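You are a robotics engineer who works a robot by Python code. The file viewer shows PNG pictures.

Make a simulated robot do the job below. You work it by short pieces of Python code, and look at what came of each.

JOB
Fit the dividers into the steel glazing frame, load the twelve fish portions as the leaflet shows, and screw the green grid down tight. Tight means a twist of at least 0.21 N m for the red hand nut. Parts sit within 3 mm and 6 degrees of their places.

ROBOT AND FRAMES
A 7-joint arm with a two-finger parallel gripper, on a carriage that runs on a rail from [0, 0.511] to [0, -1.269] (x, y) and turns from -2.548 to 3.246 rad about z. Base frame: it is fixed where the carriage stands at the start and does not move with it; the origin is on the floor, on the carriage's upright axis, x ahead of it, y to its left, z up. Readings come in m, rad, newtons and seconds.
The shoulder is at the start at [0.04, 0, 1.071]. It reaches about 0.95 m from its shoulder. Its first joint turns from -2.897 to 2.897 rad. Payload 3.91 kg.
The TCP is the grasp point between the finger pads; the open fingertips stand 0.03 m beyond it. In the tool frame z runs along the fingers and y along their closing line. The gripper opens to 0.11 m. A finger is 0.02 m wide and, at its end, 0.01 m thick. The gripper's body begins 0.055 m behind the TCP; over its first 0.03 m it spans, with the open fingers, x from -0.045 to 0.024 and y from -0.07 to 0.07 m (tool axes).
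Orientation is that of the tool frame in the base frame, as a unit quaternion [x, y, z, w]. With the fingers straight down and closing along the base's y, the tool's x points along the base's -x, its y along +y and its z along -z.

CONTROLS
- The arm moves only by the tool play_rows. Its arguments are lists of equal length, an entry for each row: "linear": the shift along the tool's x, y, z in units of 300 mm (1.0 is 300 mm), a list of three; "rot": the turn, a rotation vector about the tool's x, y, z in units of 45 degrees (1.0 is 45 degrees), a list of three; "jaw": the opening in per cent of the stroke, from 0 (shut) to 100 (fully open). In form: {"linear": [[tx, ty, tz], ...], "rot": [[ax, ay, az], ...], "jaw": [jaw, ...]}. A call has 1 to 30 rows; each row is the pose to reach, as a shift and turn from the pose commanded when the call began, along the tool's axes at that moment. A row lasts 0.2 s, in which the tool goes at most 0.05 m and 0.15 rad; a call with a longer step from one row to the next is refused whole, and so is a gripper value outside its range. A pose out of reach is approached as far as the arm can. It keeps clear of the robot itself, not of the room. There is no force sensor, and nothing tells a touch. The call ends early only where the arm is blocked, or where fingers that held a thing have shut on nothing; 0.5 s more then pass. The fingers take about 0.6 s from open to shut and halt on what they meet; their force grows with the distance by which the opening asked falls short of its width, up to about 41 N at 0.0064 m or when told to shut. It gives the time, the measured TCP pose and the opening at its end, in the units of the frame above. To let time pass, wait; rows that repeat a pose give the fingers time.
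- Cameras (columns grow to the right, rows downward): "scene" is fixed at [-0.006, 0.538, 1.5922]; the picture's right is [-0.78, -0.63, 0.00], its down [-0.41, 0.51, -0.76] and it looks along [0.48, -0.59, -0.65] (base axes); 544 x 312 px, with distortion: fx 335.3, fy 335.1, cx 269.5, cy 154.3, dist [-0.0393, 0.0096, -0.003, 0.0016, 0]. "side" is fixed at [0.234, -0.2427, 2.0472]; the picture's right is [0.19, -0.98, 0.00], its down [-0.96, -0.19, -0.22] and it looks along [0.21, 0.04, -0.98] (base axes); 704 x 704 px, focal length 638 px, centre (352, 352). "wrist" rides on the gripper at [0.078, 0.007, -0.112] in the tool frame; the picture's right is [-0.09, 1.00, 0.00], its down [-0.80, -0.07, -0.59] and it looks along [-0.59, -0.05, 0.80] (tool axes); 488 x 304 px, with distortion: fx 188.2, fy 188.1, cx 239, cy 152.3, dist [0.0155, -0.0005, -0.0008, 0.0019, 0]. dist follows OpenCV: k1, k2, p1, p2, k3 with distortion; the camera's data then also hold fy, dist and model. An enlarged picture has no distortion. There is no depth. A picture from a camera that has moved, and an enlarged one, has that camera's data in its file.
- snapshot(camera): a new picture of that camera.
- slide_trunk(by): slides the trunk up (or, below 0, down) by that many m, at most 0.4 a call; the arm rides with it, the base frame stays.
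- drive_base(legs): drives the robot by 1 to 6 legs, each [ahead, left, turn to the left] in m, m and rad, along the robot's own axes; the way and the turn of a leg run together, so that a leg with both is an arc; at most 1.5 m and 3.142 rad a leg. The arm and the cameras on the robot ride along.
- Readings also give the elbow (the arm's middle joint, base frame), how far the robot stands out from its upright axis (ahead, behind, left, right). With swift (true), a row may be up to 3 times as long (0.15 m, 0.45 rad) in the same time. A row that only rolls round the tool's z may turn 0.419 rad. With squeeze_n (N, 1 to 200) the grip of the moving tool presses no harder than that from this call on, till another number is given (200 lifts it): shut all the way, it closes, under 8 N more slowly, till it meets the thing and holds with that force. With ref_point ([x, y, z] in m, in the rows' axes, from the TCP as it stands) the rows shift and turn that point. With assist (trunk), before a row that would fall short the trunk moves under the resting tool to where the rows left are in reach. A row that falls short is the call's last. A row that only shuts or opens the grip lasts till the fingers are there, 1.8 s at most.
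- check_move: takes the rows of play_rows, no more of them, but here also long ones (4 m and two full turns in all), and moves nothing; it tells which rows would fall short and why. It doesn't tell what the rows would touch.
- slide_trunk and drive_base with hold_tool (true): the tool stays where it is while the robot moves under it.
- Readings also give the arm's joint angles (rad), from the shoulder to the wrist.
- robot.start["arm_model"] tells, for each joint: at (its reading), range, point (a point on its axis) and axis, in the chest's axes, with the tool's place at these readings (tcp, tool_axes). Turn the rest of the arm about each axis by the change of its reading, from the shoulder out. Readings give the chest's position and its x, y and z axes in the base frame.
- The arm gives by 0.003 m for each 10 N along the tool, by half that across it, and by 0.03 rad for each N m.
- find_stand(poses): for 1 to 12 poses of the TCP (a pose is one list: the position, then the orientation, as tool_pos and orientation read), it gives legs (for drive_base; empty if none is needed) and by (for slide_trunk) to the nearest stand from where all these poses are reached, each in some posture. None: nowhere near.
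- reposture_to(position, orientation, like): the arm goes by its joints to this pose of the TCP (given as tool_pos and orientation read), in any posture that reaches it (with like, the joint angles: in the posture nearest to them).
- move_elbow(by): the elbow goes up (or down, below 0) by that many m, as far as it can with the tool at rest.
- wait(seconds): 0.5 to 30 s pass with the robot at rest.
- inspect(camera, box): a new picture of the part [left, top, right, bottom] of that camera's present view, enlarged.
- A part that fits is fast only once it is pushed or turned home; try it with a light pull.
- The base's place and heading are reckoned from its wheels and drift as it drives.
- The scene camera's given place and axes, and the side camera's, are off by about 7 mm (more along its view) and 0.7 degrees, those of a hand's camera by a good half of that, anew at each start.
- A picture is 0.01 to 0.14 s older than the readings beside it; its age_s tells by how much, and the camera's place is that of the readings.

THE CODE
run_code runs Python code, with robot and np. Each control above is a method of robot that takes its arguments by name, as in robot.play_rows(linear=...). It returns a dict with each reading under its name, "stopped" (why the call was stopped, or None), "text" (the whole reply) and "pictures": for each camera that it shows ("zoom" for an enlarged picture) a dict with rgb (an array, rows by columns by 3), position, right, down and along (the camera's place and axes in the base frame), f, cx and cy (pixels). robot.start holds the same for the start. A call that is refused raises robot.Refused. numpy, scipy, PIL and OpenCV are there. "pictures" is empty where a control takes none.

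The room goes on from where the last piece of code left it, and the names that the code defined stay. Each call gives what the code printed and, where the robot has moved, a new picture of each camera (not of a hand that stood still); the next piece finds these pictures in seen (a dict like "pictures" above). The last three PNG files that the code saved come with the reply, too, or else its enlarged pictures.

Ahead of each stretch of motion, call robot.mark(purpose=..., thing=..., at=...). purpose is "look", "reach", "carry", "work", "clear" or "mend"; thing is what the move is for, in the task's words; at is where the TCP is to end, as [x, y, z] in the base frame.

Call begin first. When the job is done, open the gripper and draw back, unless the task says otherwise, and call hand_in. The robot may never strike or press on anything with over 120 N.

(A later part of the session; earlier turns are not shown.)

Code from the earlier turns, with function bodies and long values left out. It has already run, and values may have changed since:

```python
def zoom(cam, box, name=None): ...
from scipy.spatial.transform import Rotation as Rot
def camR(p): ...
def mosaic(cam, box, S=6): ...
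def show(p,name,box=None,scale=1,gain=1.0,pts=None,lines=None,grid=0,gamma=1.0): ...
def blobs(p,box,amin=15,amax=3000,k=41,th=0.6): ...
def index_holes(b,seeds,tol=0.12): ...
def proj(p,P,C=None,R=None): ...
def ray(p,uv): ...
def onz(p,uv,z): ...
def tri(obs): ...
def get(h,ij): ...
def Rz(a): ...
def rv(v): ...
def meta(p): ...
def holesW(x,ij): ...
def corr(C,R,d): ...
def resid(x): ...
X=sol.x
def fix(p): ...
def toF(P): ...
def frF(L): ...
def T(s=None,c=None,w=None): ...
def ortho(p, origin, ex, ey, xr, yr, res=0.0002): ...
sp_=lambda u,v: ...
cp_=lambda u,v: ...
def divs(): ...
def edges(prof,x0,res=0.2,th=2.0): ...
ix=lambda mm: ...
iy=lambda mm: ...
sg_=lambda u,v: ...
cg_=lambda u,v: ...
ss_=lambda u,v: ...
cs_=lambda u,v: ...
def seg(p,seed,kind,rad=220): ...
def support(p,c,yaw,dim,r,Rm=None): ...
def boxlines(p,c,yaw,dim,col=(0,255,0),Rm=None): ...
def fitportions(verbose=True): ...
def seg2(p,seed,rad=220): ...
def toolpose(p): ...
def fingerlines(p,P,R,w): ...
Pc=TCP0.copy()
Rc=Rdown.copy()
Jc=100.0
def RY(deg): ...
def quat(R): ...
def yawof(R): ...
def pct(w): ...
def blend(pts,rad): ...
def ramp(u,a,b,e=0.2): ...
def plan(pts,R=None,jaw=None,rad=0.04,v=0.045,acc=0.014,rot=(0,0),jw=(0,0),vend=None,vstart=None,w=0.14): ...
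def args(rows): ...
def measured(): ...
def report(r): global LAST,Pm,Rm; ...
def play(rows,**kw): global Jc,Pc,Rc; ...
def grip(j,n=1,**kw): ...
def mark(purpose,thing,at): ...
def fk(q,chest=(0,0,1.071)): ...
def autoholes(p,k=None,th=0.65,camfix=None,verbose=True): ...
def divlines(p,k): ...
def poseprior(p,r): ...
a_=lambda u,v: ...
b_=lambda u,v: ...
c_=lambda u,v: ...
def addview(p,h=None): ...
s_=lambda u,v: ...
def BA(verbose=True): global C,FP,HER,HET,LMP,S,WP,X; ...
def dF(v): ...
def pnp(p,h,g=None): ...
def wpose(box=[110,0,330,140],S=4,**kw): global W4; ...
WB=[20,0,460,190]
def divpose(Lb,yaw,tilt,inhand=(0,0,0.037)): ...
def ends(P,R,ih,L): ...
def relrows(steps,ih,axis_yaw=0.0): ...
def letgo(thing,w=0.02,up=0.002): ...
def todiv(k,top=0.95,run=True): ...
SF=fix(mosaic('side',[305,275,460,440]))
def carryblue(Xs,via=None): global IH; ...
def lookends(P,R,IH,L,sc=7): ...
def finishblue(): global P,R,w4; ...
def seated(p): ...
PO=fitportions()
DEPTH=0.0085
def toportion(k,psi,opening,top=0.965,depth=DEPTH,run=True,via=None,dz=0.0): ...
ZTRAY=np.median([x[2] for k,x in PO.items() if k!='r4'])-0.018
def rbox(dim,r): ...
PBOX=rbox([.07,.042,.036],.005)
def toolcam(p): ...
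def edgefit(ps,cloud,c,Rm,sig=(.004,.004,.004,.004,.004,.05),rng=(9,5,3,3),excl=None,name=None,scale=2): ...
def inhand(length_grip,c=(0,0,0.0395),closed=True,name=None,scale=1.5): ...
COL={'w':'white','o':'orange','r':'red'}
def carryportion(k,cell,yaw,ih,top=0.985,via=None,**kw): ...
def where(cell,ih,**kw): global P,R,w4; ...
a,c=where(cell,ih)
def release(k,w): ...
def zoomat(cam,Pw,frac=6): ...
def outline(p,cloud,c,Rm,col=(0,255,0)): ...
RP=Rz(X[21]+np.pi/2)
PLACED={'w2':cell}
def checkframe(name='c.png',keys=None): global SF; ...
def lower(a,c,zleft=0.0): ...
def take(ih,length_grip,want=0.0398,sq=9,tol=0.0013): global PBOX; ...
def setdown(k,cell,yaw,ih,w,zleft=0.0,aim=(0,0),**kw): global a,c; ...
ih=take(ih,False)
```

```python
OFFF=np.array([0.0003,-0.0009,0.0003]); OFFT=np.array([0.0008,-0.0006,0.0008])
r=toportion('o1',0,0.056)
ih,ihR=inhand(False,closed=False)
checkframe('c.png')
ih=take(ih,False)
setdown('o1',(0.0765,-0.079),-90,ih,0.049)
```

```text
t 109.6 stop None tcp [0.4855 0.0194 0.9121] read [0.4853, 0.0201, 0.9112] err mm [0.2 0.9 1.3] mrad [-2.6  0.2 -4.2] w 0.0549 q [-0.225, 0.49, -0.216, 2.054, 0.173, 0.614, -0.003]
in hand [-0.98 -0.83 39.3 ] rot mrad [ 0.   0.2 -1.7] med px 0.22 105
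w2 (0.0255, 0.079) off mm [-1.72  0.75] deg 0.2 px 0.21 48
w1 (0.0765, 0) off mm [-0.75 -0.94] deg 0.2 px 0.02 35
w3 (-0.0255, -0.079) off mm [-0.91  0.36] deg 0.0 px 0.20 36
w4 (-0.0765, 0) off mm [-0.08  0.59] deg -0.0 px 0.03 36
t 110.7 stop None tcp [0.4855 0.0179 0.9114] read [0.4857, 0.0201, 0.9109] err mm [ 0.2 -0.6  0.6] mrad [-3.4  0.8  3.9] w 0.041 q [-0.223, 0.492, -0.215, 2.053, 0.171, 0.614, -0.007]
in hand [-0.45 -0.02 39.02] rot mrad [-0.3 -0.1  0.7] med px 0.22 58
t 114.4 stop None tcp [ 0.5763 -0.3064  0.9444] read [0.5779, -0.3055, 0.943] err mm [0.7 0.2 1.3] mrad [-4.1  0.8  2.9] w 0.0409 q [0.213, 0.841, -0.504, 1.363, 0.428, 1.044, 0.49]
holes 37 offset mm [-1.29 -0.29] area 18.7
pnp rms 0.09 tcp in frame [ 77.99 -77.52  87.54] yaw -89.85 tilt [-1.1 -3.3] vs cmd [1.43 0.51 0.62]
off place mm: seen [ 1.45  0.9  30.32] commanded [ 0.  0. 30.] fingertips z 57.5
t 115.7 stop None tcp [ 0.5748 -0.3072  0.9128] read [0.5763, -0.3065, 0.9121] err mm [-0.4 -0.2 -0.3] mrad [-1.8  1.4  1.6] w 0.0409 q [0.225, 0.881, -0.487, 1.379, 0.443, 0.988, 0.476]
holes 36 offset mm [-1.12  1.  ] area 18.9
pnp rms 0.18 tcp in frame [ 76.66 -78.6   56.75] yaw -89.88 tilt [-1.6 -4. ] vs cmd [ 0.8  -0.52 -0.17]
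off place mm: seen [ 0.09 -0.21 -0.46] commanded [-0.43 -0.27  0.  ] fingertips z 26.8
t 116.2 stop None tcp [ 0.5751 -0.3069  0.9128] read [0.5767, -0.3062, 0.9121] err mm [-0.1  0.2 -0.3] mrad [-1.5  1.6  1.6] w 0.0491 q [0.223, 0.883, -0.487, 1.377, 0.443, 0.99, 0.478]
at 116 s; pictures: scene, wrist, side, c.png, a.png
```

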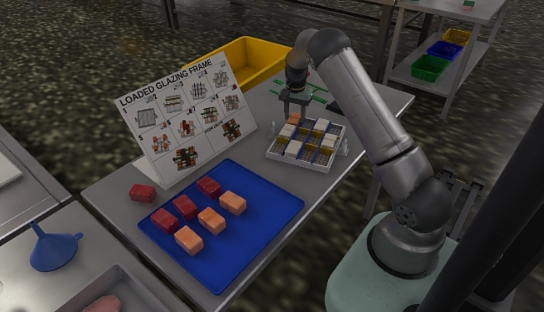

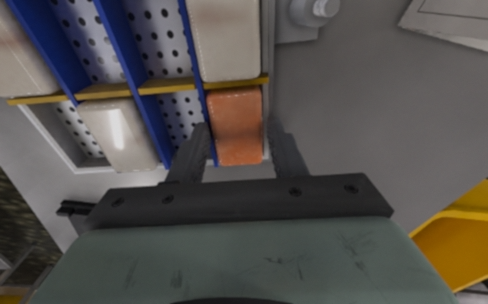

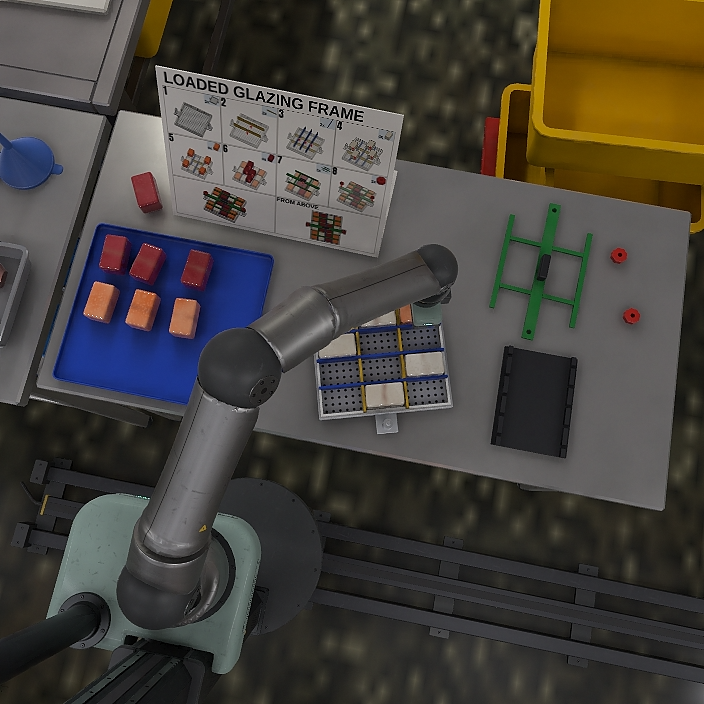

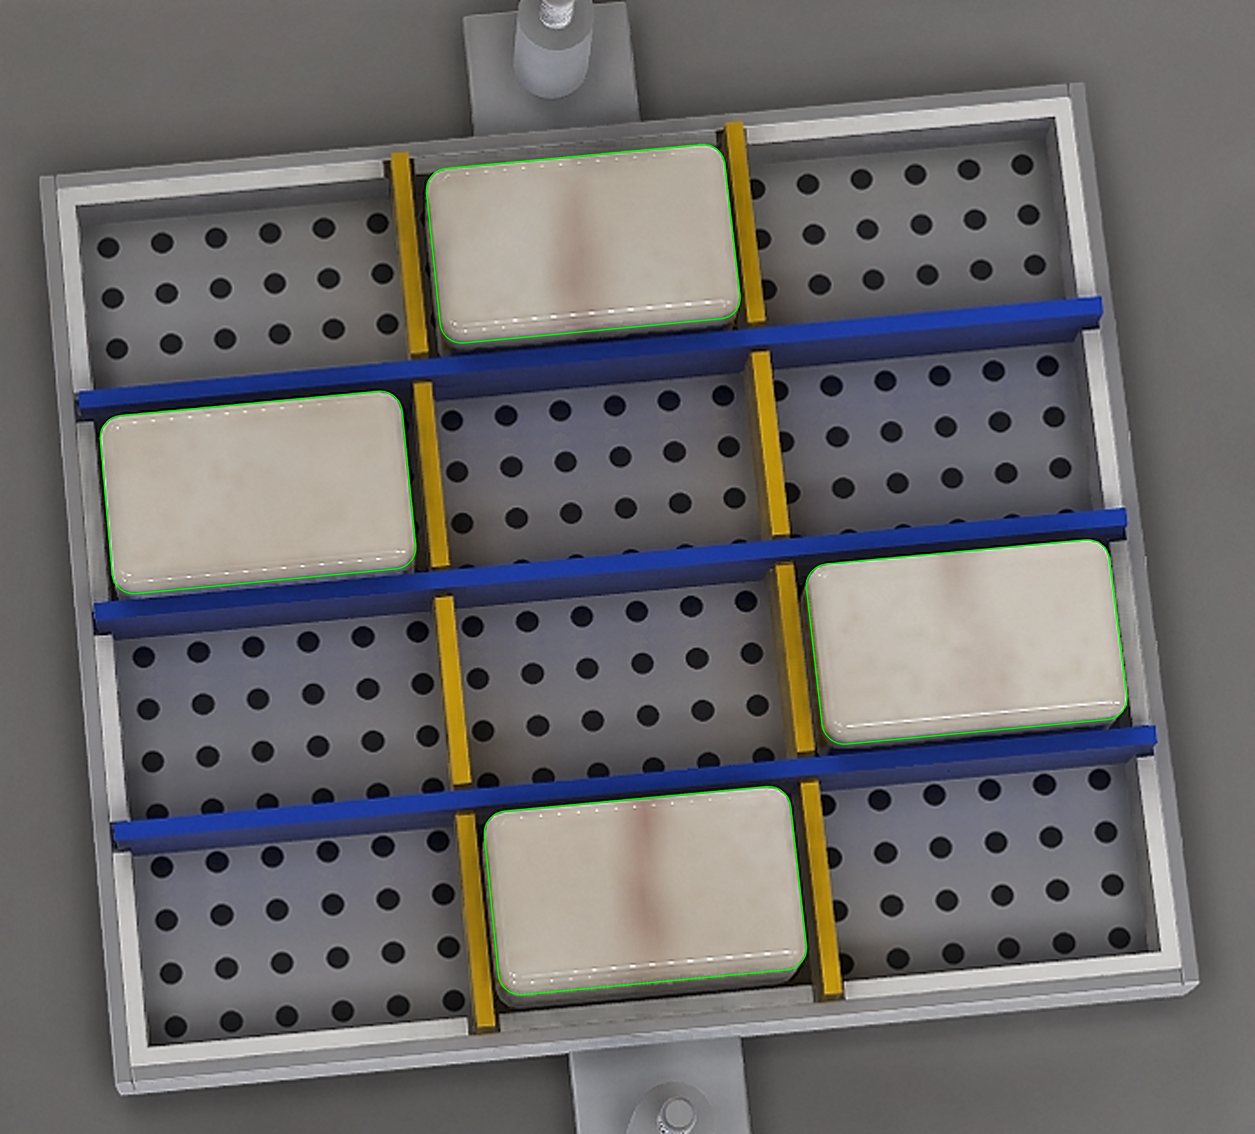

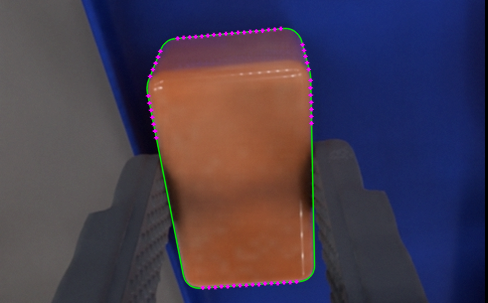

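```python
r=toportion('o2',0,0.056,depth=0.007)
ih,ihR=inhand(False,(0,0,0.041),closed=False)
checkframe(None,['o1'])
ih=take(ih,False,want=0.041)
cell=(0.0765,0.079); tg=(0.0772,0.079)
carryportion('o2',tg,-90,ih)
a,c=where(tg,ih); assert np.abs(a-c).max()<0.004
zl=0.0365-(ih[2]+0.018-0.030)
lower(a,c,zl); a,c=where(tg,ih)
z=zoomat('scene',frF([0.06,0.079,0.036])); v=proj(z,frF([0.06,0.079,0.036]))
show(z,'b.png',[v[0]-130,v[1]-90,v[0]+130,v[1]+90],5,gain=1.8)
z=mosaic('wrist',[160,100,241,150]); show(z,'c.png',scale=2.5,gain=1.6)
```

```text
t 120.0 stop None tcp [0.4787 0.1275 0.9114] read [0.4802, 0.1274, 0.9119] err mm [-0.6  1.9 -1. ] mrad [-2.5  3.2  3.7] w 0.0553 q [-0.41, 0.508, -0.157, 2.011, 0.129, 0.635, 0.112]
in hand [-0.57 -0.99 40.19] rot mrad [ 0.4 -0.2  4.3] med px 0.24 105
o1 (0.0765, -0.079) off mm [-0.04 -0.16] deg -0.1 px 0.19 35
t 121.3 stop None tcp [0.4788 0.1277 0.9114] read [0.4802, 0.1275, 0.9119] err mm [-0.5  2.2 -0.9] mrad [-1.6  3.   4. ] w 0.0411 q [-0.41, 0.508, -0.157, 2.012, 0.129, 0.635, 0.112]
in hand [-0.71  0.01 40.42] rot mrad [ 0.4 -1.   0.8] med px 0.25 58
t 125.0 stop None tcp [ 0.531  -0.154   0.9456] read [0.5324, -0.1532, 0.9457] err mm [-0.2  0.7  1.2] mrad [-2.3 -3.3  2.5] w 0.0411 q [-0.084, 0.606, -0.513, 1.798, 0.386, 0.836, 0.668]
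holes 30 offset mm [-0.3  -0.03] area 17.7
pnp rms 0.12 tcp in frame [77.13 81.05 89.47] yaw -89.92 tilt [ 4.5 -2.4] vs cmd [-0.15  0.37  1.16]
off place mm: seen [ 0.11  1.25 30.86] commanded [ 0.  0. 30.] fingertips z 59.5
t 126.1 stop None tcp [ 0.5318 -0.1565  0.922 ] read [0.5324, -0.1559, 0.9218] err mm [ 0.5 -1.3 -0.1] mrad [-1.6 -3.6  1.6] w 0.0411 q [-0.065, 0.644, -0.49, 1.801, 0.408, 0.794, 0.648]
holes 21 offset mm [-0.18  0.45] area 17.7
pnp rms 0.20 tcp in frame [78.09 78.83 66.75] yaw -89.92 tilt [ 3.7 -2.2] vs cmd [ 1.32 -1.08  0.81]
off place mm: seen [ 1.04 -0.96  8.13] commanded [-0.04 -0.41  7.62] fingertips z 36.8
at 126 s; pictures: scene, wrist, side, a.png, b.png, c.png
```

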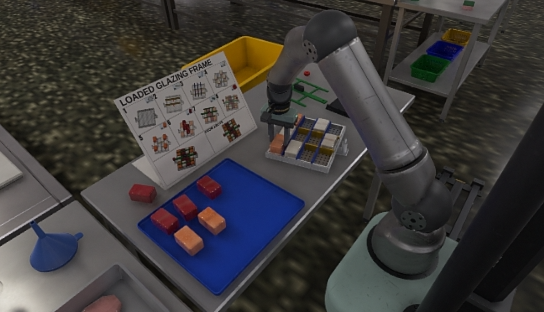

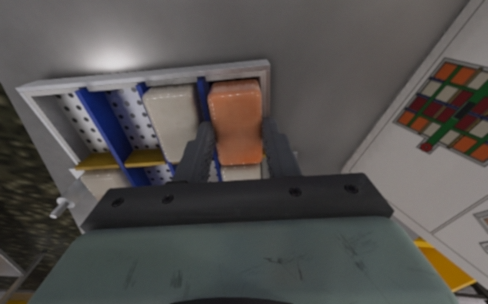

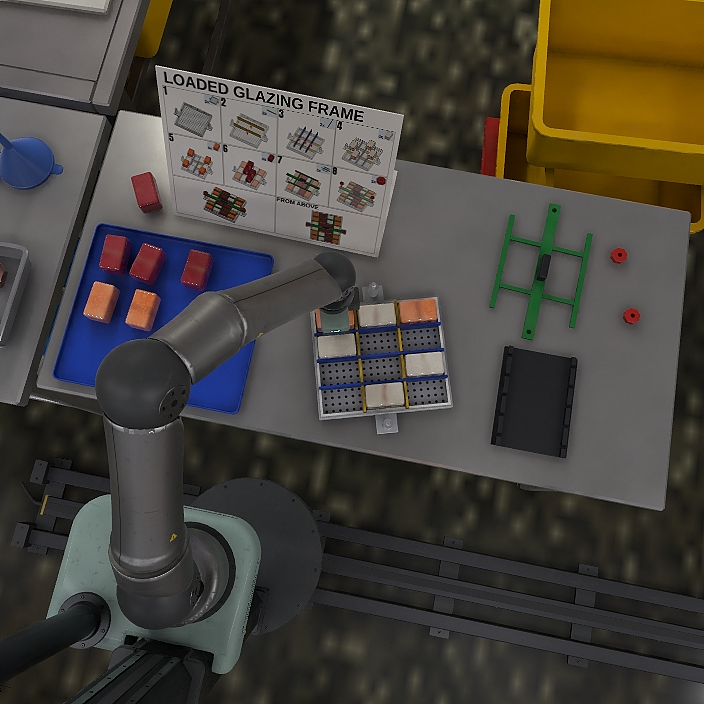

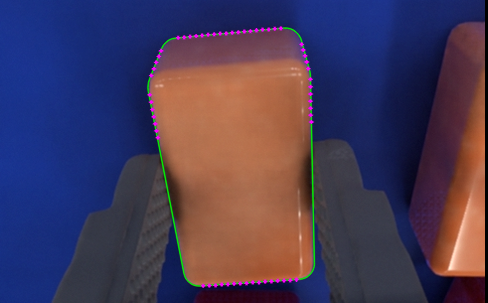

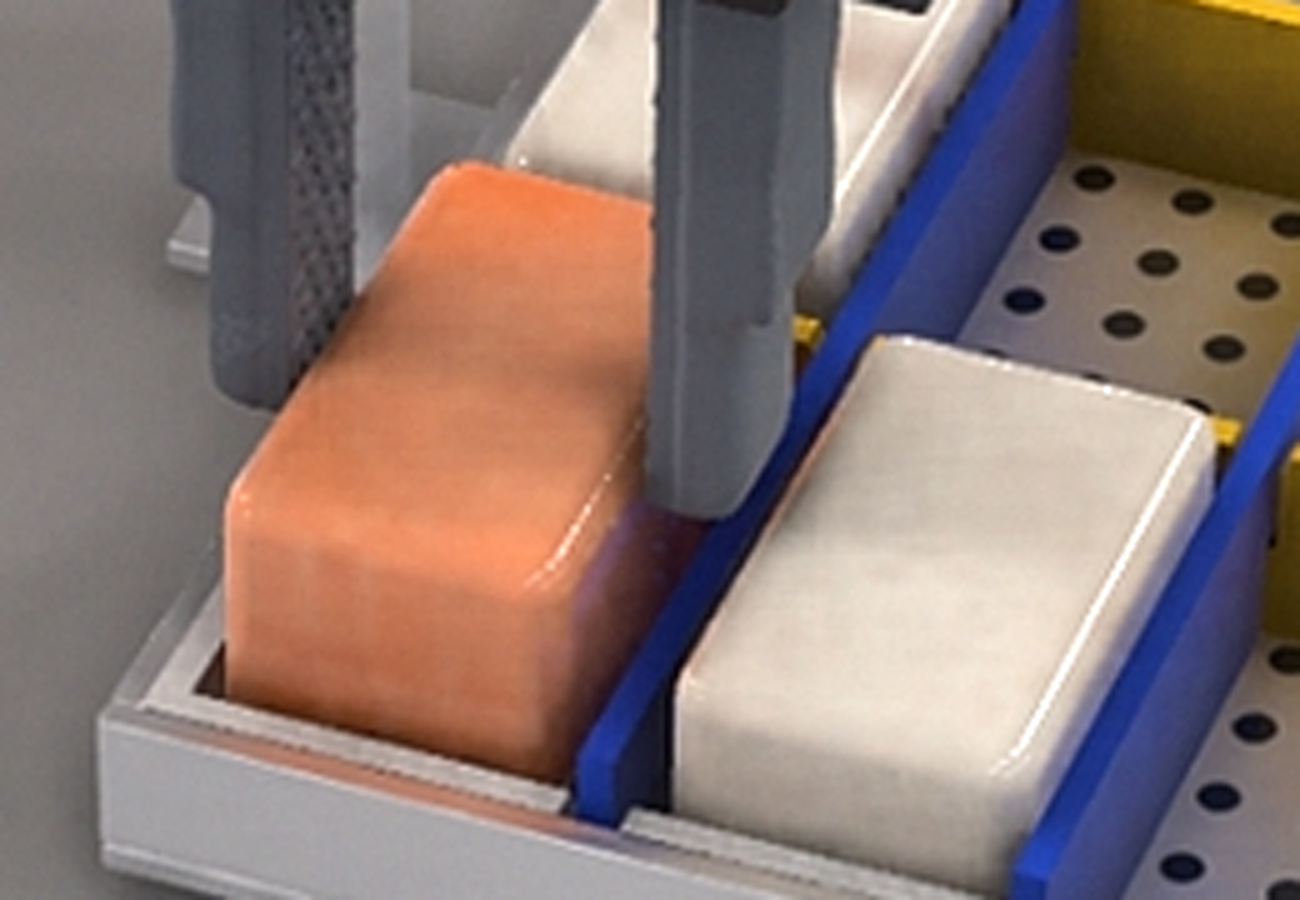

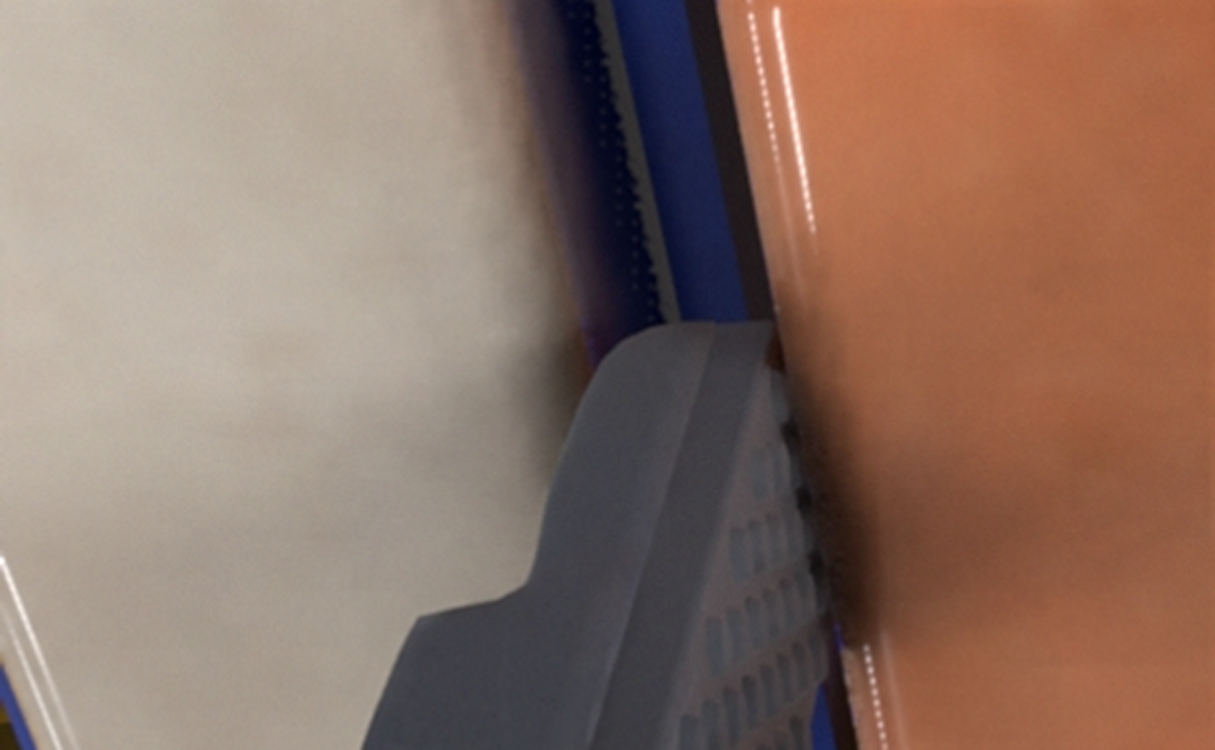

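```python
p0=Pc.copy()
play([(p0+dF([-0.0002,0.0003,-0.003]),Rc,0),(p0+dF([-0.0003,0.0006,-0.0053]),Rc,0)])
a,c=where(cell,ih)
assert 0.0003<a[0]<0.0019 and abs(a[1])<0.0013
release('o2',0.0447); PLACED['o2']=cell
z=zoomat('scene',frF([0.06,0.079,0.036])); v=proj(z,frF([0.06,0.079,0.036]))
show(z,'b.png',[v[0]-130,v[1]-90,v[0]+130,v[1]+90],5,gain=1.8,lines=outline(z,PBOX,frF([*cell,0.018]),RP))
```

```text
t 126.9 stop None tcp [ 0.5306 -0.1558  0.9158] read [0.532, -0.1543, 0.9152] err mm [-0.2 -1.1 -1. ] mrad [-1.3 -2.2  0.3] w 0.0411 q [-0.059, 0.654, -0.485, 1.808, 0.415, 0.778, 0.642]
holes 20 offset mm [-0.95  0.93] area 17.7
pnp rms 0.27 tcp in frame [77.41 79.13 60.47] yaw -89.96 tilt [ 4.5 -1.3] vs cmd [ 1.04 -1.47 -0.17]
off place mm: seen [ 1.09 -0.63  1.85] commanded [0.36 0.19 2.32] fingertips z 30.5
t 127.5 stop None tcp [ 0.5306 -0.1558  0.916 ] read [0.532, -0.1544, 0.9153] err mm [-0.3 -1.1 -0.8] mrad [-1.4 -2.7  0.3] w 0.0452 q [-0.059, 0.654, -0.485, 1.808, 0.415, 0.778, 0.642]
at 128 s; pictures: scene, wrist, side, b.png
```

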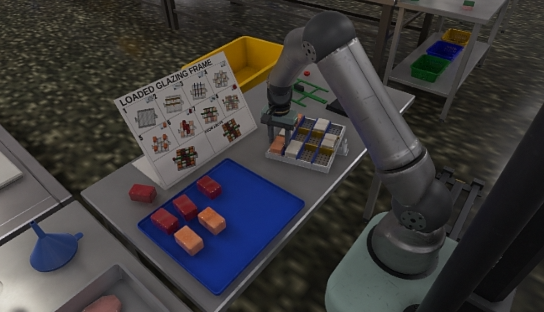

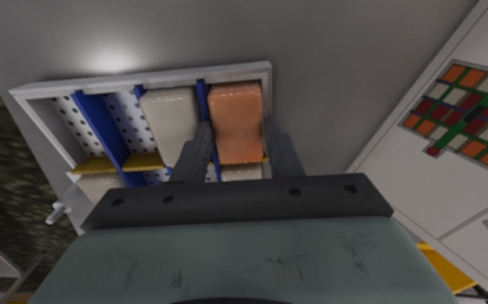

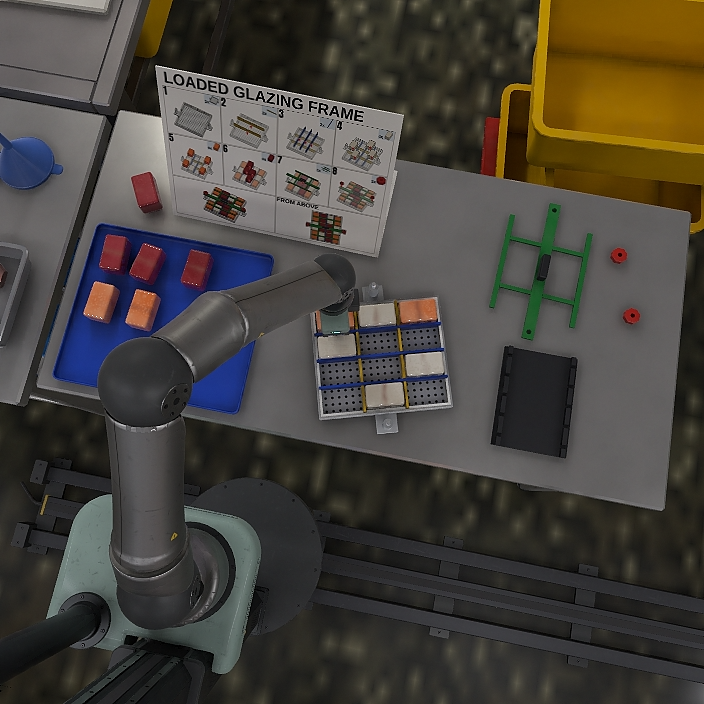

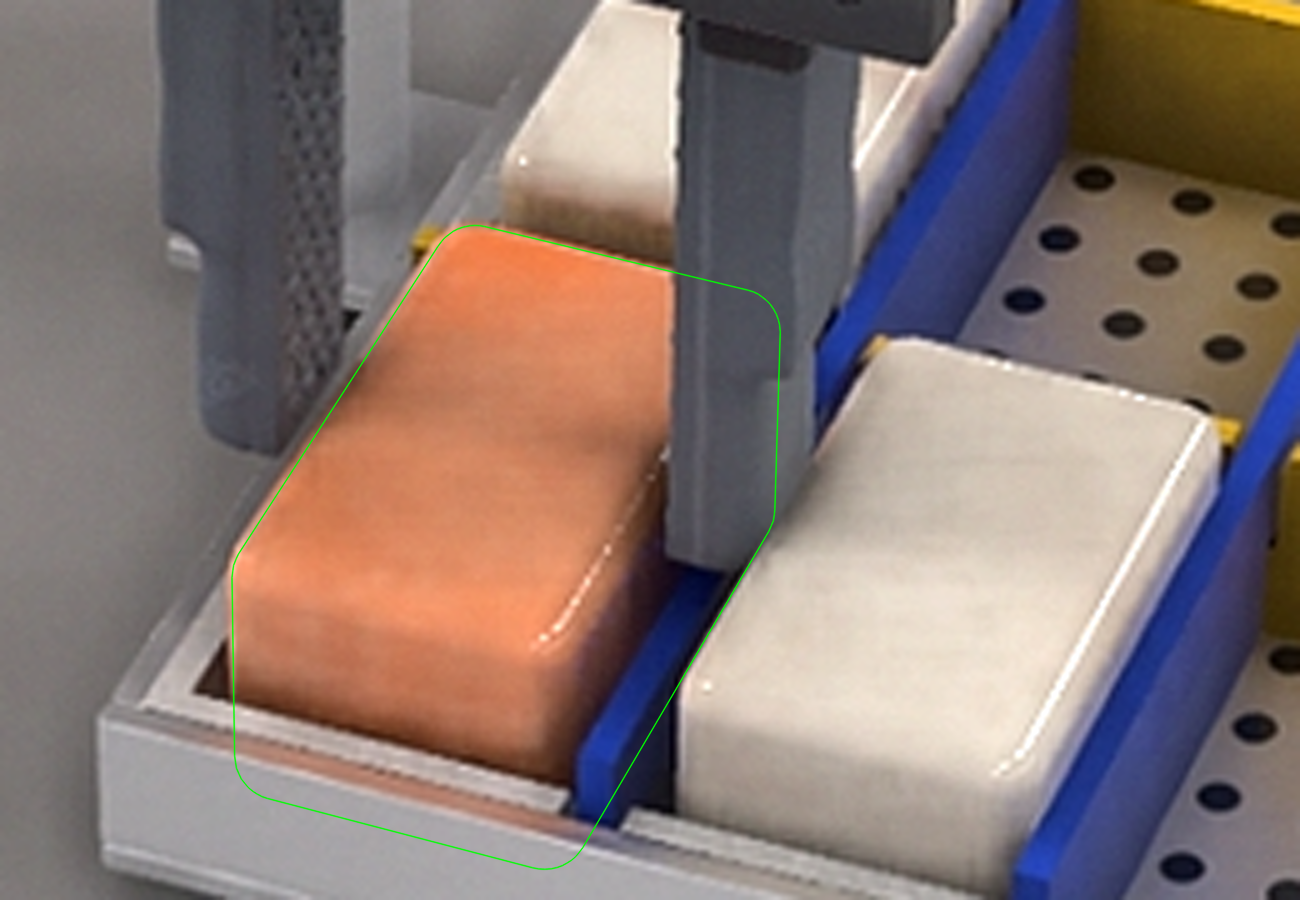

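```python
def toportion(k,psi,opening,top=0.965,depth=DEPTH,run=True,via=None,lean=(0,0)):
    x=PO[k]; ztop=(ZTRAY if k!='r4' else ZTRAY-0.004)+0.036
    G=np.array([x[0],x[1],ztop-depth+0.030])-OFFT
    yaw=np.degrees(x[3]); yaw+=90*np.round((psi-yaw)/90)
    pts=[np.array([Pc[0],Pc[1],top])+dF([*lean,0])]+([via] if via is not None else [])+[[G[0],G[1],top],G]
    rad=[(top-Pc[2]-0.018,0.07)]+([0.08] if via is not None else [])+[(0.07,top-G[2]-0.016)]
    rows=plan(pts,RY(yaw),pct(opening),rad=rad,rot=(0.03,0.035),jw=(0.04,0.1),vend=(0.015,0.009),vstart=(0.01,0.009))
    if not run: return rows
    mark('reach',COL[k[0]]+' fish portion',G); return play(rows)
r=toportion('o3',0,0.056,depth=0.0065,lean=(0.003,0))
ih,ihR=inhand(False,(0,0,0.041),closed=False)
checkframe('c.png')
```

```text
t 131.4 stop None tcp [0.4799 0.2073 0.915 ] read [0.4792, 0.2075, 0.9133] err mm [ 0.6 -0.3  2.2] mrad [-0.3 -1.6 -1.4] w 0.055 q [-0.553, 0.553, -0.141, 1.913, 0.119, 0.681, 0.387]
in hand [ 0.12  0.11 42.  ] rot mrad [1.  0.1 3. ] med px 0.22 105
w2 (0.0255, 0.079) off mm [0.78 0.87] deg 0.1 px 0.22 48
w1 (0.0765, 0) off mm [-0.75 -0.91] deg 0.2 px 0.20 35
w3 (-0.0255, -0.079) off mm [-0.91  0.35] deg 0.1 px 0.22 36
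w4 (-0.0765, 0) off mm [-0.09  0.6 ] deg 0.0 px 0.05 36
o1 (0.0765, -0.079) off mm [-0.03 -0.04] deg -0.1 px 0.25 35
o2 (0.0765, 0.079) off mm [ 0.7  -0.66] deg -0.1 px 0.23 47
at 131 s; pictures: scene, wrist, side, c.png
```

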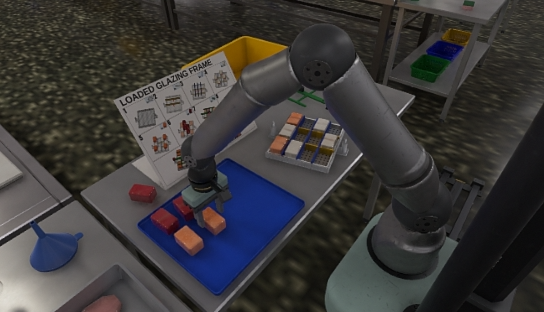

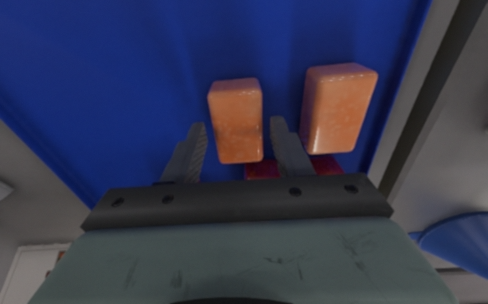

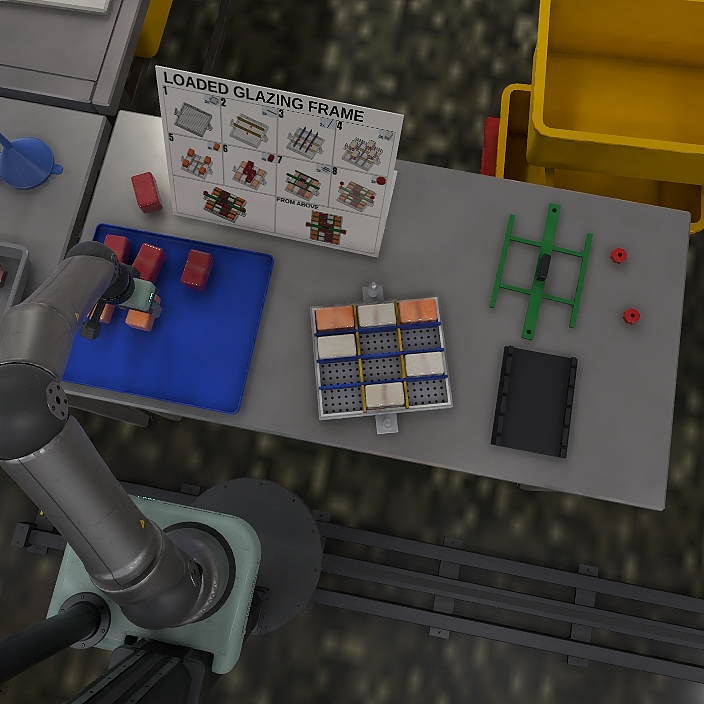

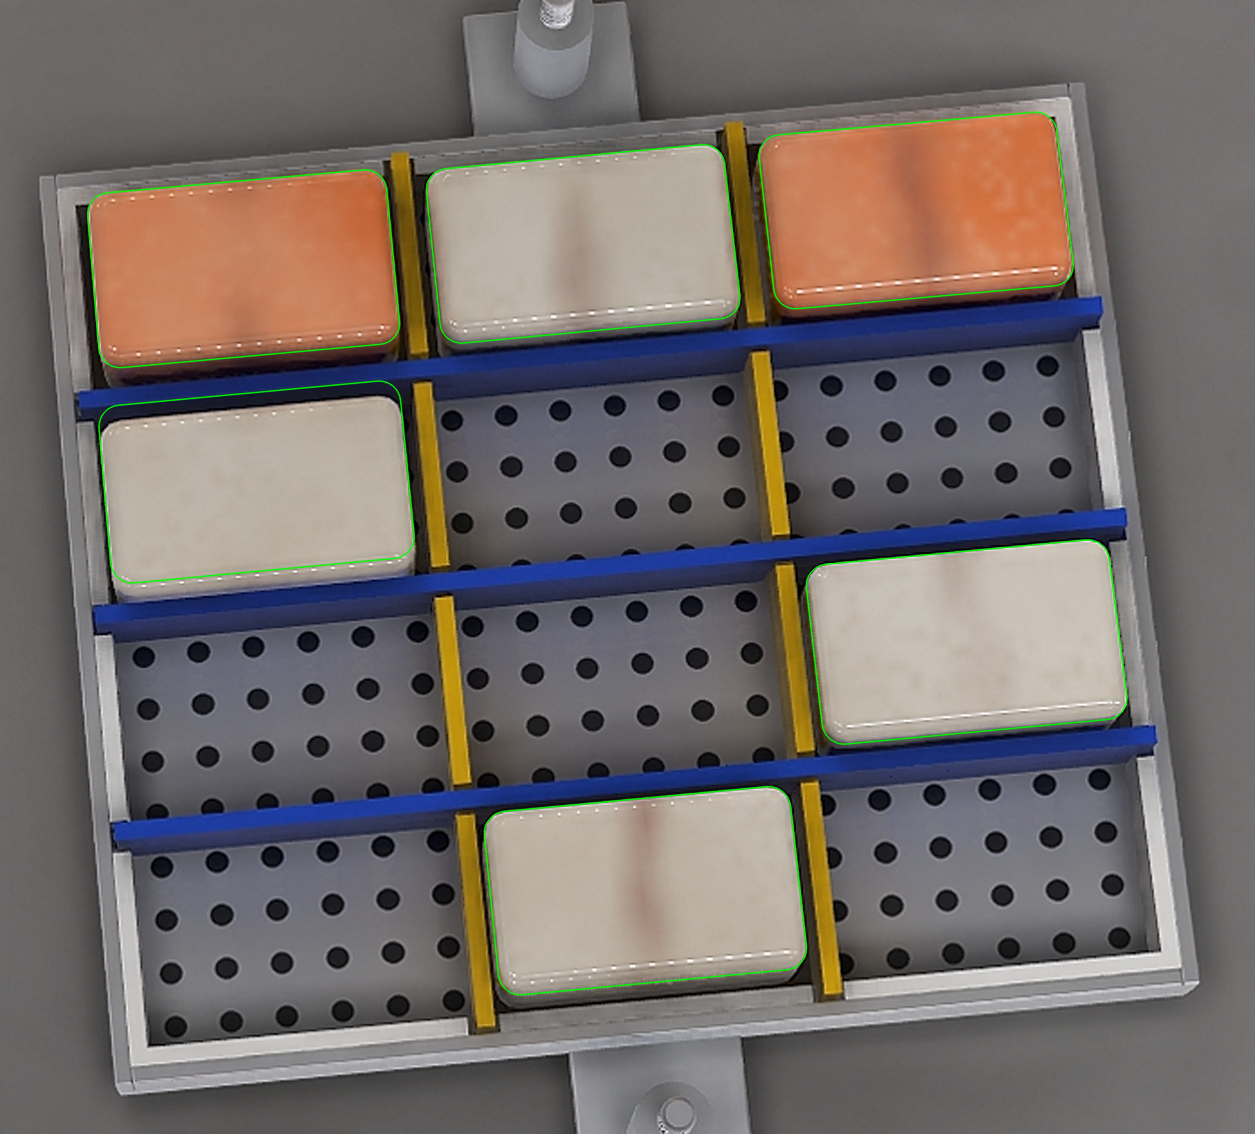

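```python
GUESS={'w2':(-0.0027,0.0008)}
def checkframe(name='c.png',keys=None,new=True):
    global SF
    if new: SF=fix(mosaic('side',[305,285,460,425],S=4.5))
    out={}; L=[]
    for k,cl in PLACED.items():
        if keys and k not in keys: continue
        g=GUESS.get(k,(0,0)); c0=frF([cl[0]+g[0],cl[1]+g[1],0.018])
        c_,R_,e,n=edgefit([SF],PBOX,c0,RP,sig=(.003,.003,.00005,.0002,.0002,.03),rng=(6,3,2),excl=lambda pi,Q:Q[2]<X[20]+0.029)
        d=(toF(c_)-[*cl,0.018])*1000; out[k]=d; L+=outline(SF,PBOX[PBOX[:,2]>0],c_,R_)
        print(k,cl,'off mm',d[:2].round(2),'deg %.1f'%np.degrees(Rot.from_matrix(R_@RP.T).as_rotvec()[2]),'px %.2f'%e,n)
    show(SF,name,scale=1.8,gain=1.2,lines=L); return out
checkframe(None,['w2'],new=False)
ih=take(ih,False,want=0.042)
def setabove(k,cell,yaw,ih,w,**kw):
    global a,c
    carryportion(k,cell,yaw,ih,**kw)
    a,c=where(cell,ih); assert np.abs(a-c).max()<0.004
    zl=0.0368-(ih[2]+0.018-0.030)
    lower(a,c,zl); a,c=where(cell,ih)
    if np.hypot(*a[:2])>0.0012 or a[2]<zl-0.0006:
        assert np.hypot(*a[:2])<0.004
        play([(Pc+dF([-0.75*a[0],-0.75*a[1],0.75*(zl-a[2])]),Rc,Jc)]); a,c=where(cell,ih)
    assert np.hypot(*a[:2])<0.0015
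    release(k,w); PLACED[k]=cell
setabove('o3',(-0.0765,-0.079),-90,ih,0.046)
```

```text
w2 (0.0255, 0.079) off mm [-2.85  0.87] deg 0.1 px 0.25 48
t 132.7 stop None tcp [0.4801 0.2074 0.9152] read [0.4794, 0.2076, 0.9133] err mm [ 0.8 -0.2  2.4] mrad [ 0.  -2.  -1.4] w 0.0413 q [-0.553, 0.553, -0.141, 1.913, 0.119, 0.681, 0.387]
in hand [ 0.05  0.08 42.47] rot mrad [ 0.4 -1.4 -1.2] med px 0.48 58
t 136.8 stop None tcp [ 0.4277 -0.3529  0.945 ] read [0.4284, -0.3524, 0.9464] err mm [-1.4 -2.2 -1.5] mrad [-1.5  0.4  0.8] w 0.0413 q [0.318, 0.639, -0.565, 1.759, 0.433, 0.869, 0.204]
holes 36 offset mm [-1.29  0.23] area 19.5
pnp rms 0.06 tcp in frame [-77.6  -79.71  90.63] yaw -89.96 tilt [-3. -1.] vs cmd [-0.57 -1.84  0.26]
off place mm: seen [-1.23 -0.7  29.96] commanded [ 0.  0. 30.] fingertips z 60.6
t 138.1 stop None tcp [ 0.43   -0.3505  0.9244] read [0.4295, -0.3514, 0.9226] err mm [ 0.6 -0.2  1.7] mrad [1.6 0.2 0.6] w 0.0413 q [0.332, 0.677, -0.541, 1.77, 0.457, 0.822, 0.188]
holes 36 offset mm [1.13 0.77] area 20.7
pnp rms 0.07 tcp in frame [-75.86 -79.24  66.84] yaw -89.93 tilt [-1.5 -1.5] vs cmd [ 0.64 -1.24  0.33]
off place mm: seen [ 0.57 -0.25  6.17] commanded [0.41 0.23 6.14] fingertips z 36.8
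t 138.4 stop None tcp [ 0.43   -0.3504  0.9243] read [0.4295, -0.3512, 0.9224] err mm [0.6 0.  1.6] mrad [ 1.5 -0.   0.5] w 0.046 q [0.332, 0.677, -0.541, 1.77, 0.457, 0.822, 0.188]
at 138 s; pictures: scene, wrist, side, a.png
```

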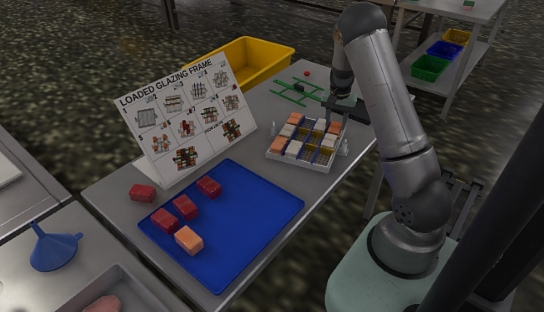

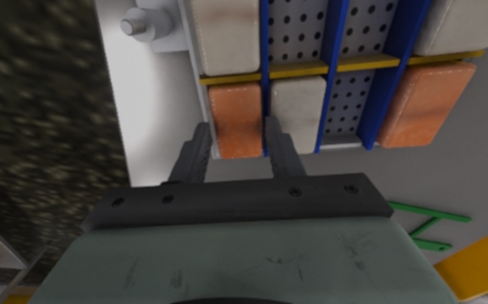

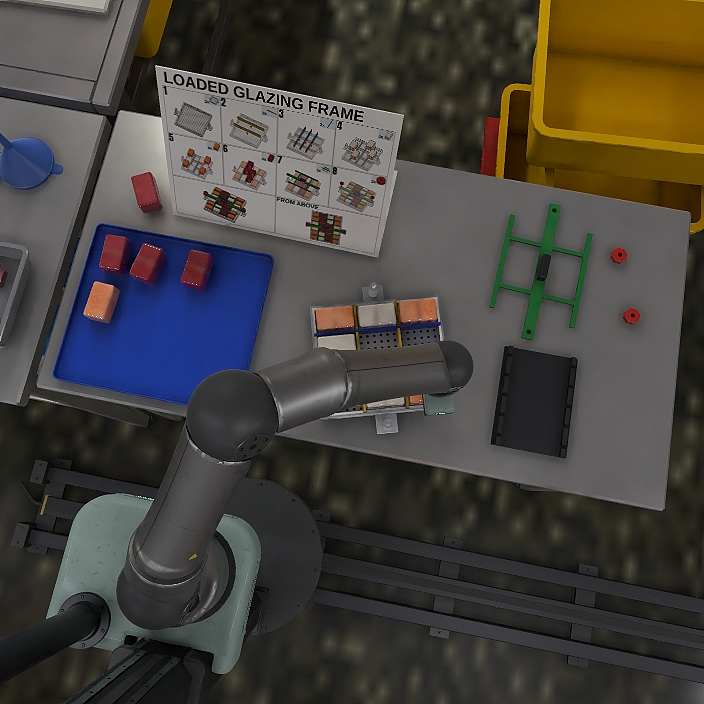

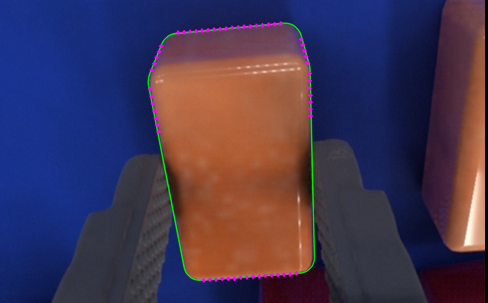

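```python
r=toportion('o4',0,0.056,depth=0.0075)
ih,ihR=inhand(False,(0,0,0.0405),closed=False)
checkframe('c.png')
ih=take(ih,False,want=0.0405,tol=0.0016)
setdown('o4',(-0.0765,0.079),-90,ih,0.056)
```

```text
t 142.9 stop None tcp [0.4795 0.2896 0.9133] read [0.4802, 0.2905, 0.9123] err mm [0.2 0.  1.4] mrad [-5.2 -2.5 -4. ] w 0.055 q [-0.705, 0.635, -0.157, 1.765, 0.131, 0.752, 0.534]
in hand [-0.89 -0.39 41.31] rot mrad [-0.4 -0.1 -0.8] med px 0.02 105
w2 (0.0255, 0.079) off mm [-2.85  0.87] deg 0.1 px 0.05 48
w1 (0.0765, 0) off mm [-0.76 -0.9 ] deg 0.1 px 0.22 35
w3 (-0.0255, -0.079) off mm [-0.91  0.37] deg 0.0 px 0.23 36
w4 (-0.0765, 0) off mm [-0.08  0.64] deg 0.0 px 0.03 36
o1 (0.0765, -0.079) off mm [-0.01 -0.04] deg -0.1 px 0.27 35
o2 (0.0765, 0.079) off mm [ 0.68 -0.65] deg -0.1 px 0.16 47
o3 (-0.0765, -0.079) off mm [ 0.32 -0.32] deg -0.2 px 0.02 35
t 144.3 stop None tcp [0.4796 0.2895 0.9132] read [0.4804, 0.2904, 0.9122] err mm [ 0.3 -0.   1.4] mrad [-4.9 -2.5 -4. ] w 0.0409 q [-0.703, 0.635, -0.157, 1.765, 0.131, 0.752, 0.534]
in hand [-0.67  0.   41.3 ] rot mrad [-0.2 -0.4  0.9] med px 0.23 58
t 148.3 stop None tcp [ 0.3822 -0.1986  0.947 ] read [0.3839, -0.1984, 0.9454] err mm [-1.7 -0.   1.7] mrad [-0.7  1.5  1.4] w 0.041 q [-0.014, 0.377, -0.614, 2.197, 0.351, 0.661, 0.431]
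holes 33 offset mm [-1.05 -0.08] area 19.5
pnp rms 0.15 tcp in frame [-76.77  80.88  90.13] yaw -89.87 tilt [-3.4 -3.2] vs cmd [-0.3   0.18  0.93]
off place mm: seen [-0.41  1.07 30.63] commanded [ 0. -0. 30.] fingertips z 60.1
t 149.5 stop None tcp [ 0.3839 -0.1991  0.9155] read [0.3841, -0.1995, 0.9149] err mm [-0.1 -0.3  0.2] mrad [-0.9  1.2  1.8] w 0.041 q [0.038, 0.445, -0.559, 2.21, 0.422, 0.59, 0.372]
holes 22 offset mm [-0.37  0.29] area 19.6
pnp rms 0.07 tcp in frame [-76.12  79.89  59.02] yaw -89.92 tilt [-1.4 -4.7] vs cmd [ 0.39 -0.31 -0.09]
off place mm: seen [ 0.32  0.02 -0.48] commanded [ 0.12 -0.32 -0.09] fingertips z 29.0
t 150.1 stop None tcp [ 0.3851 -0.1982  0.9154] read [0.385, -0.1982, 0.9146] err mm [1.  0.6 0.1] mrad [-1.4  1.7  3.1] w 0.0561 q [0.037, 0.445, -0.559, 2.208, 0.421, 0.59, 0.375]
at 150 s; pictures: scene, wrist, side, c.png, a.png
```

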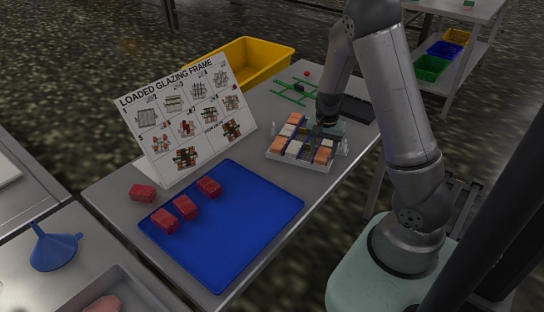

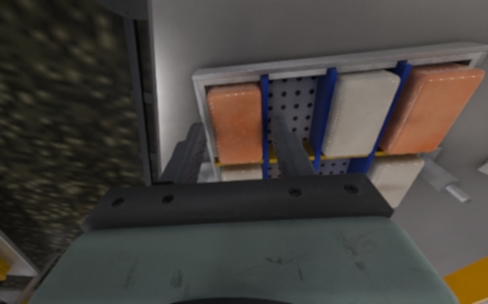

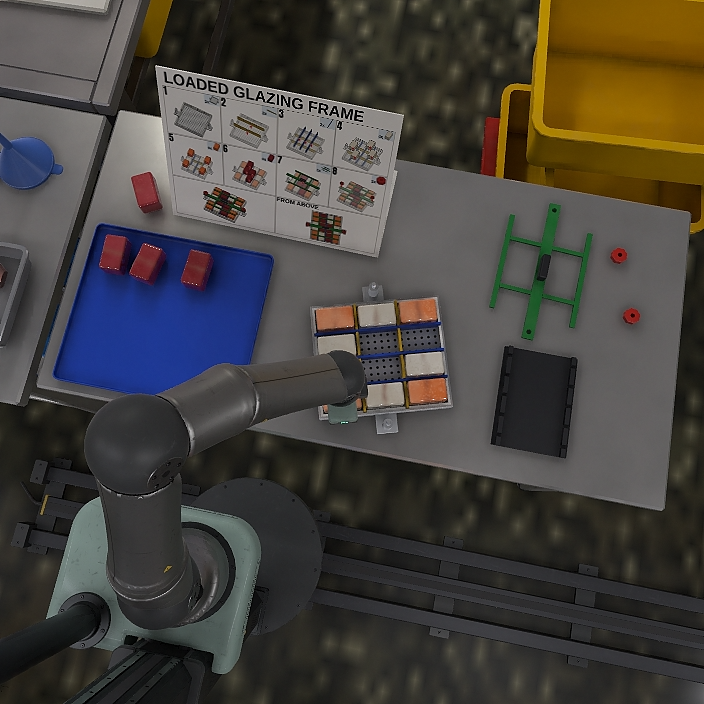

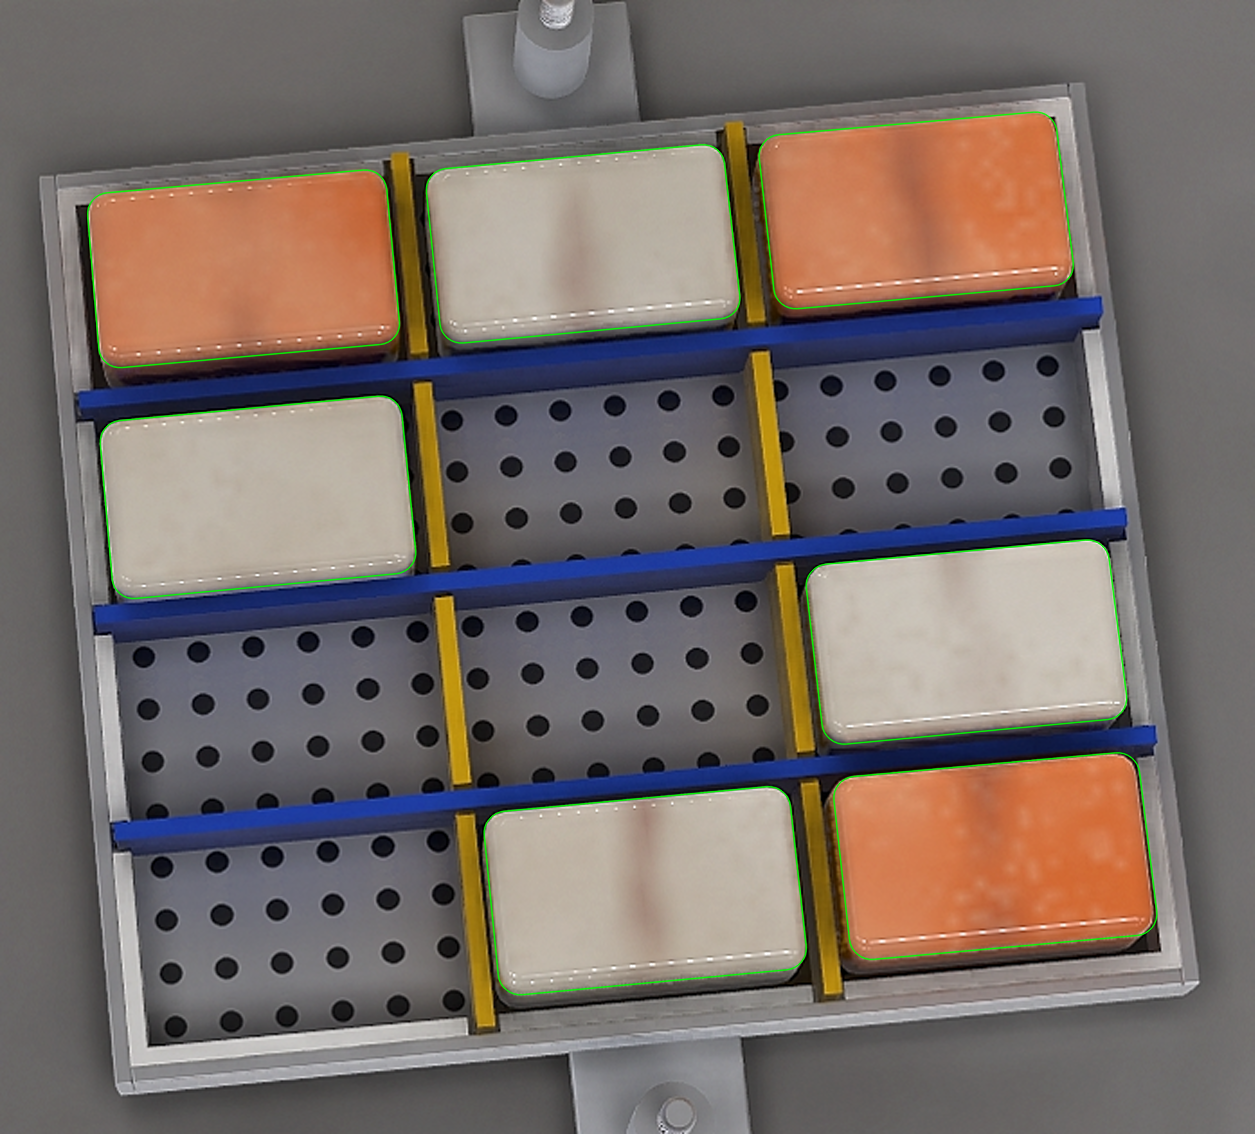

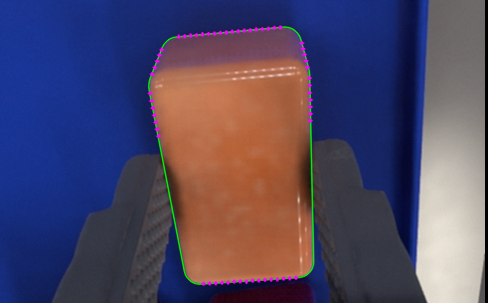

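```python
P,R,w4=wpose(WB,3)
x0=0.5*(toF(P)[0]+toF(Pc+OFFF)[0]); dx=-0.0598-x0; p0=Pc.copy(); j=pct(0.106)
mark('mend','white fish portion',p0+dF([dx,0,0.0005]))
play([(p0,Rc,j)]+[(p0+dF([d,0,0.0005]),Rc,j) for d in (0.004,0.010,dx-0.0028,dx-0.001,dx)])
P,R,w4=wpose(WB,3)
cc=frF([0.0255,0.079,0.018]); z=zoomat('scene',cc); v=proj(z,cc)
show(z,'a.png',[v[0]-130,v[1]-100,v[0]+130,v[1]+90],5,gain=1.6,lines=outline(z,PBOX,frF([0.0255,0.0799,0.018]),RP))
```

```text
holes 20 offset mm [-0.1   0.71] area 19.5
pnp rms 0.11 tcp in frame [-75.18  80.34  59.22] yaw -89.94 tilt [-1.5 -5.2] vs cmd [1.16 0.39 0.11]
t 152.0 stop None tcp [ 0.4003 -0.1936  0.9157] read [0.4001, -0.1924, 0.9159] err mm [ 0.9  0.7 -0.1] mrad [-1.3  0.3  0.4] w 0.1064 q [0.017, 0.466, -0.553, 2.169, 0.422, 0.611, 0.407]
holes 31 offset mm [-0.63  1.29] area 19.3
pnp rms 0.05 tcp in frame [-58.7   79.94  60.16] yaw -89.91 tilt [-0.9 -3.2] vs cmd [1.76 0.15 0.55]
at 152 s; pictures: scene, wrist, side, a.png
```

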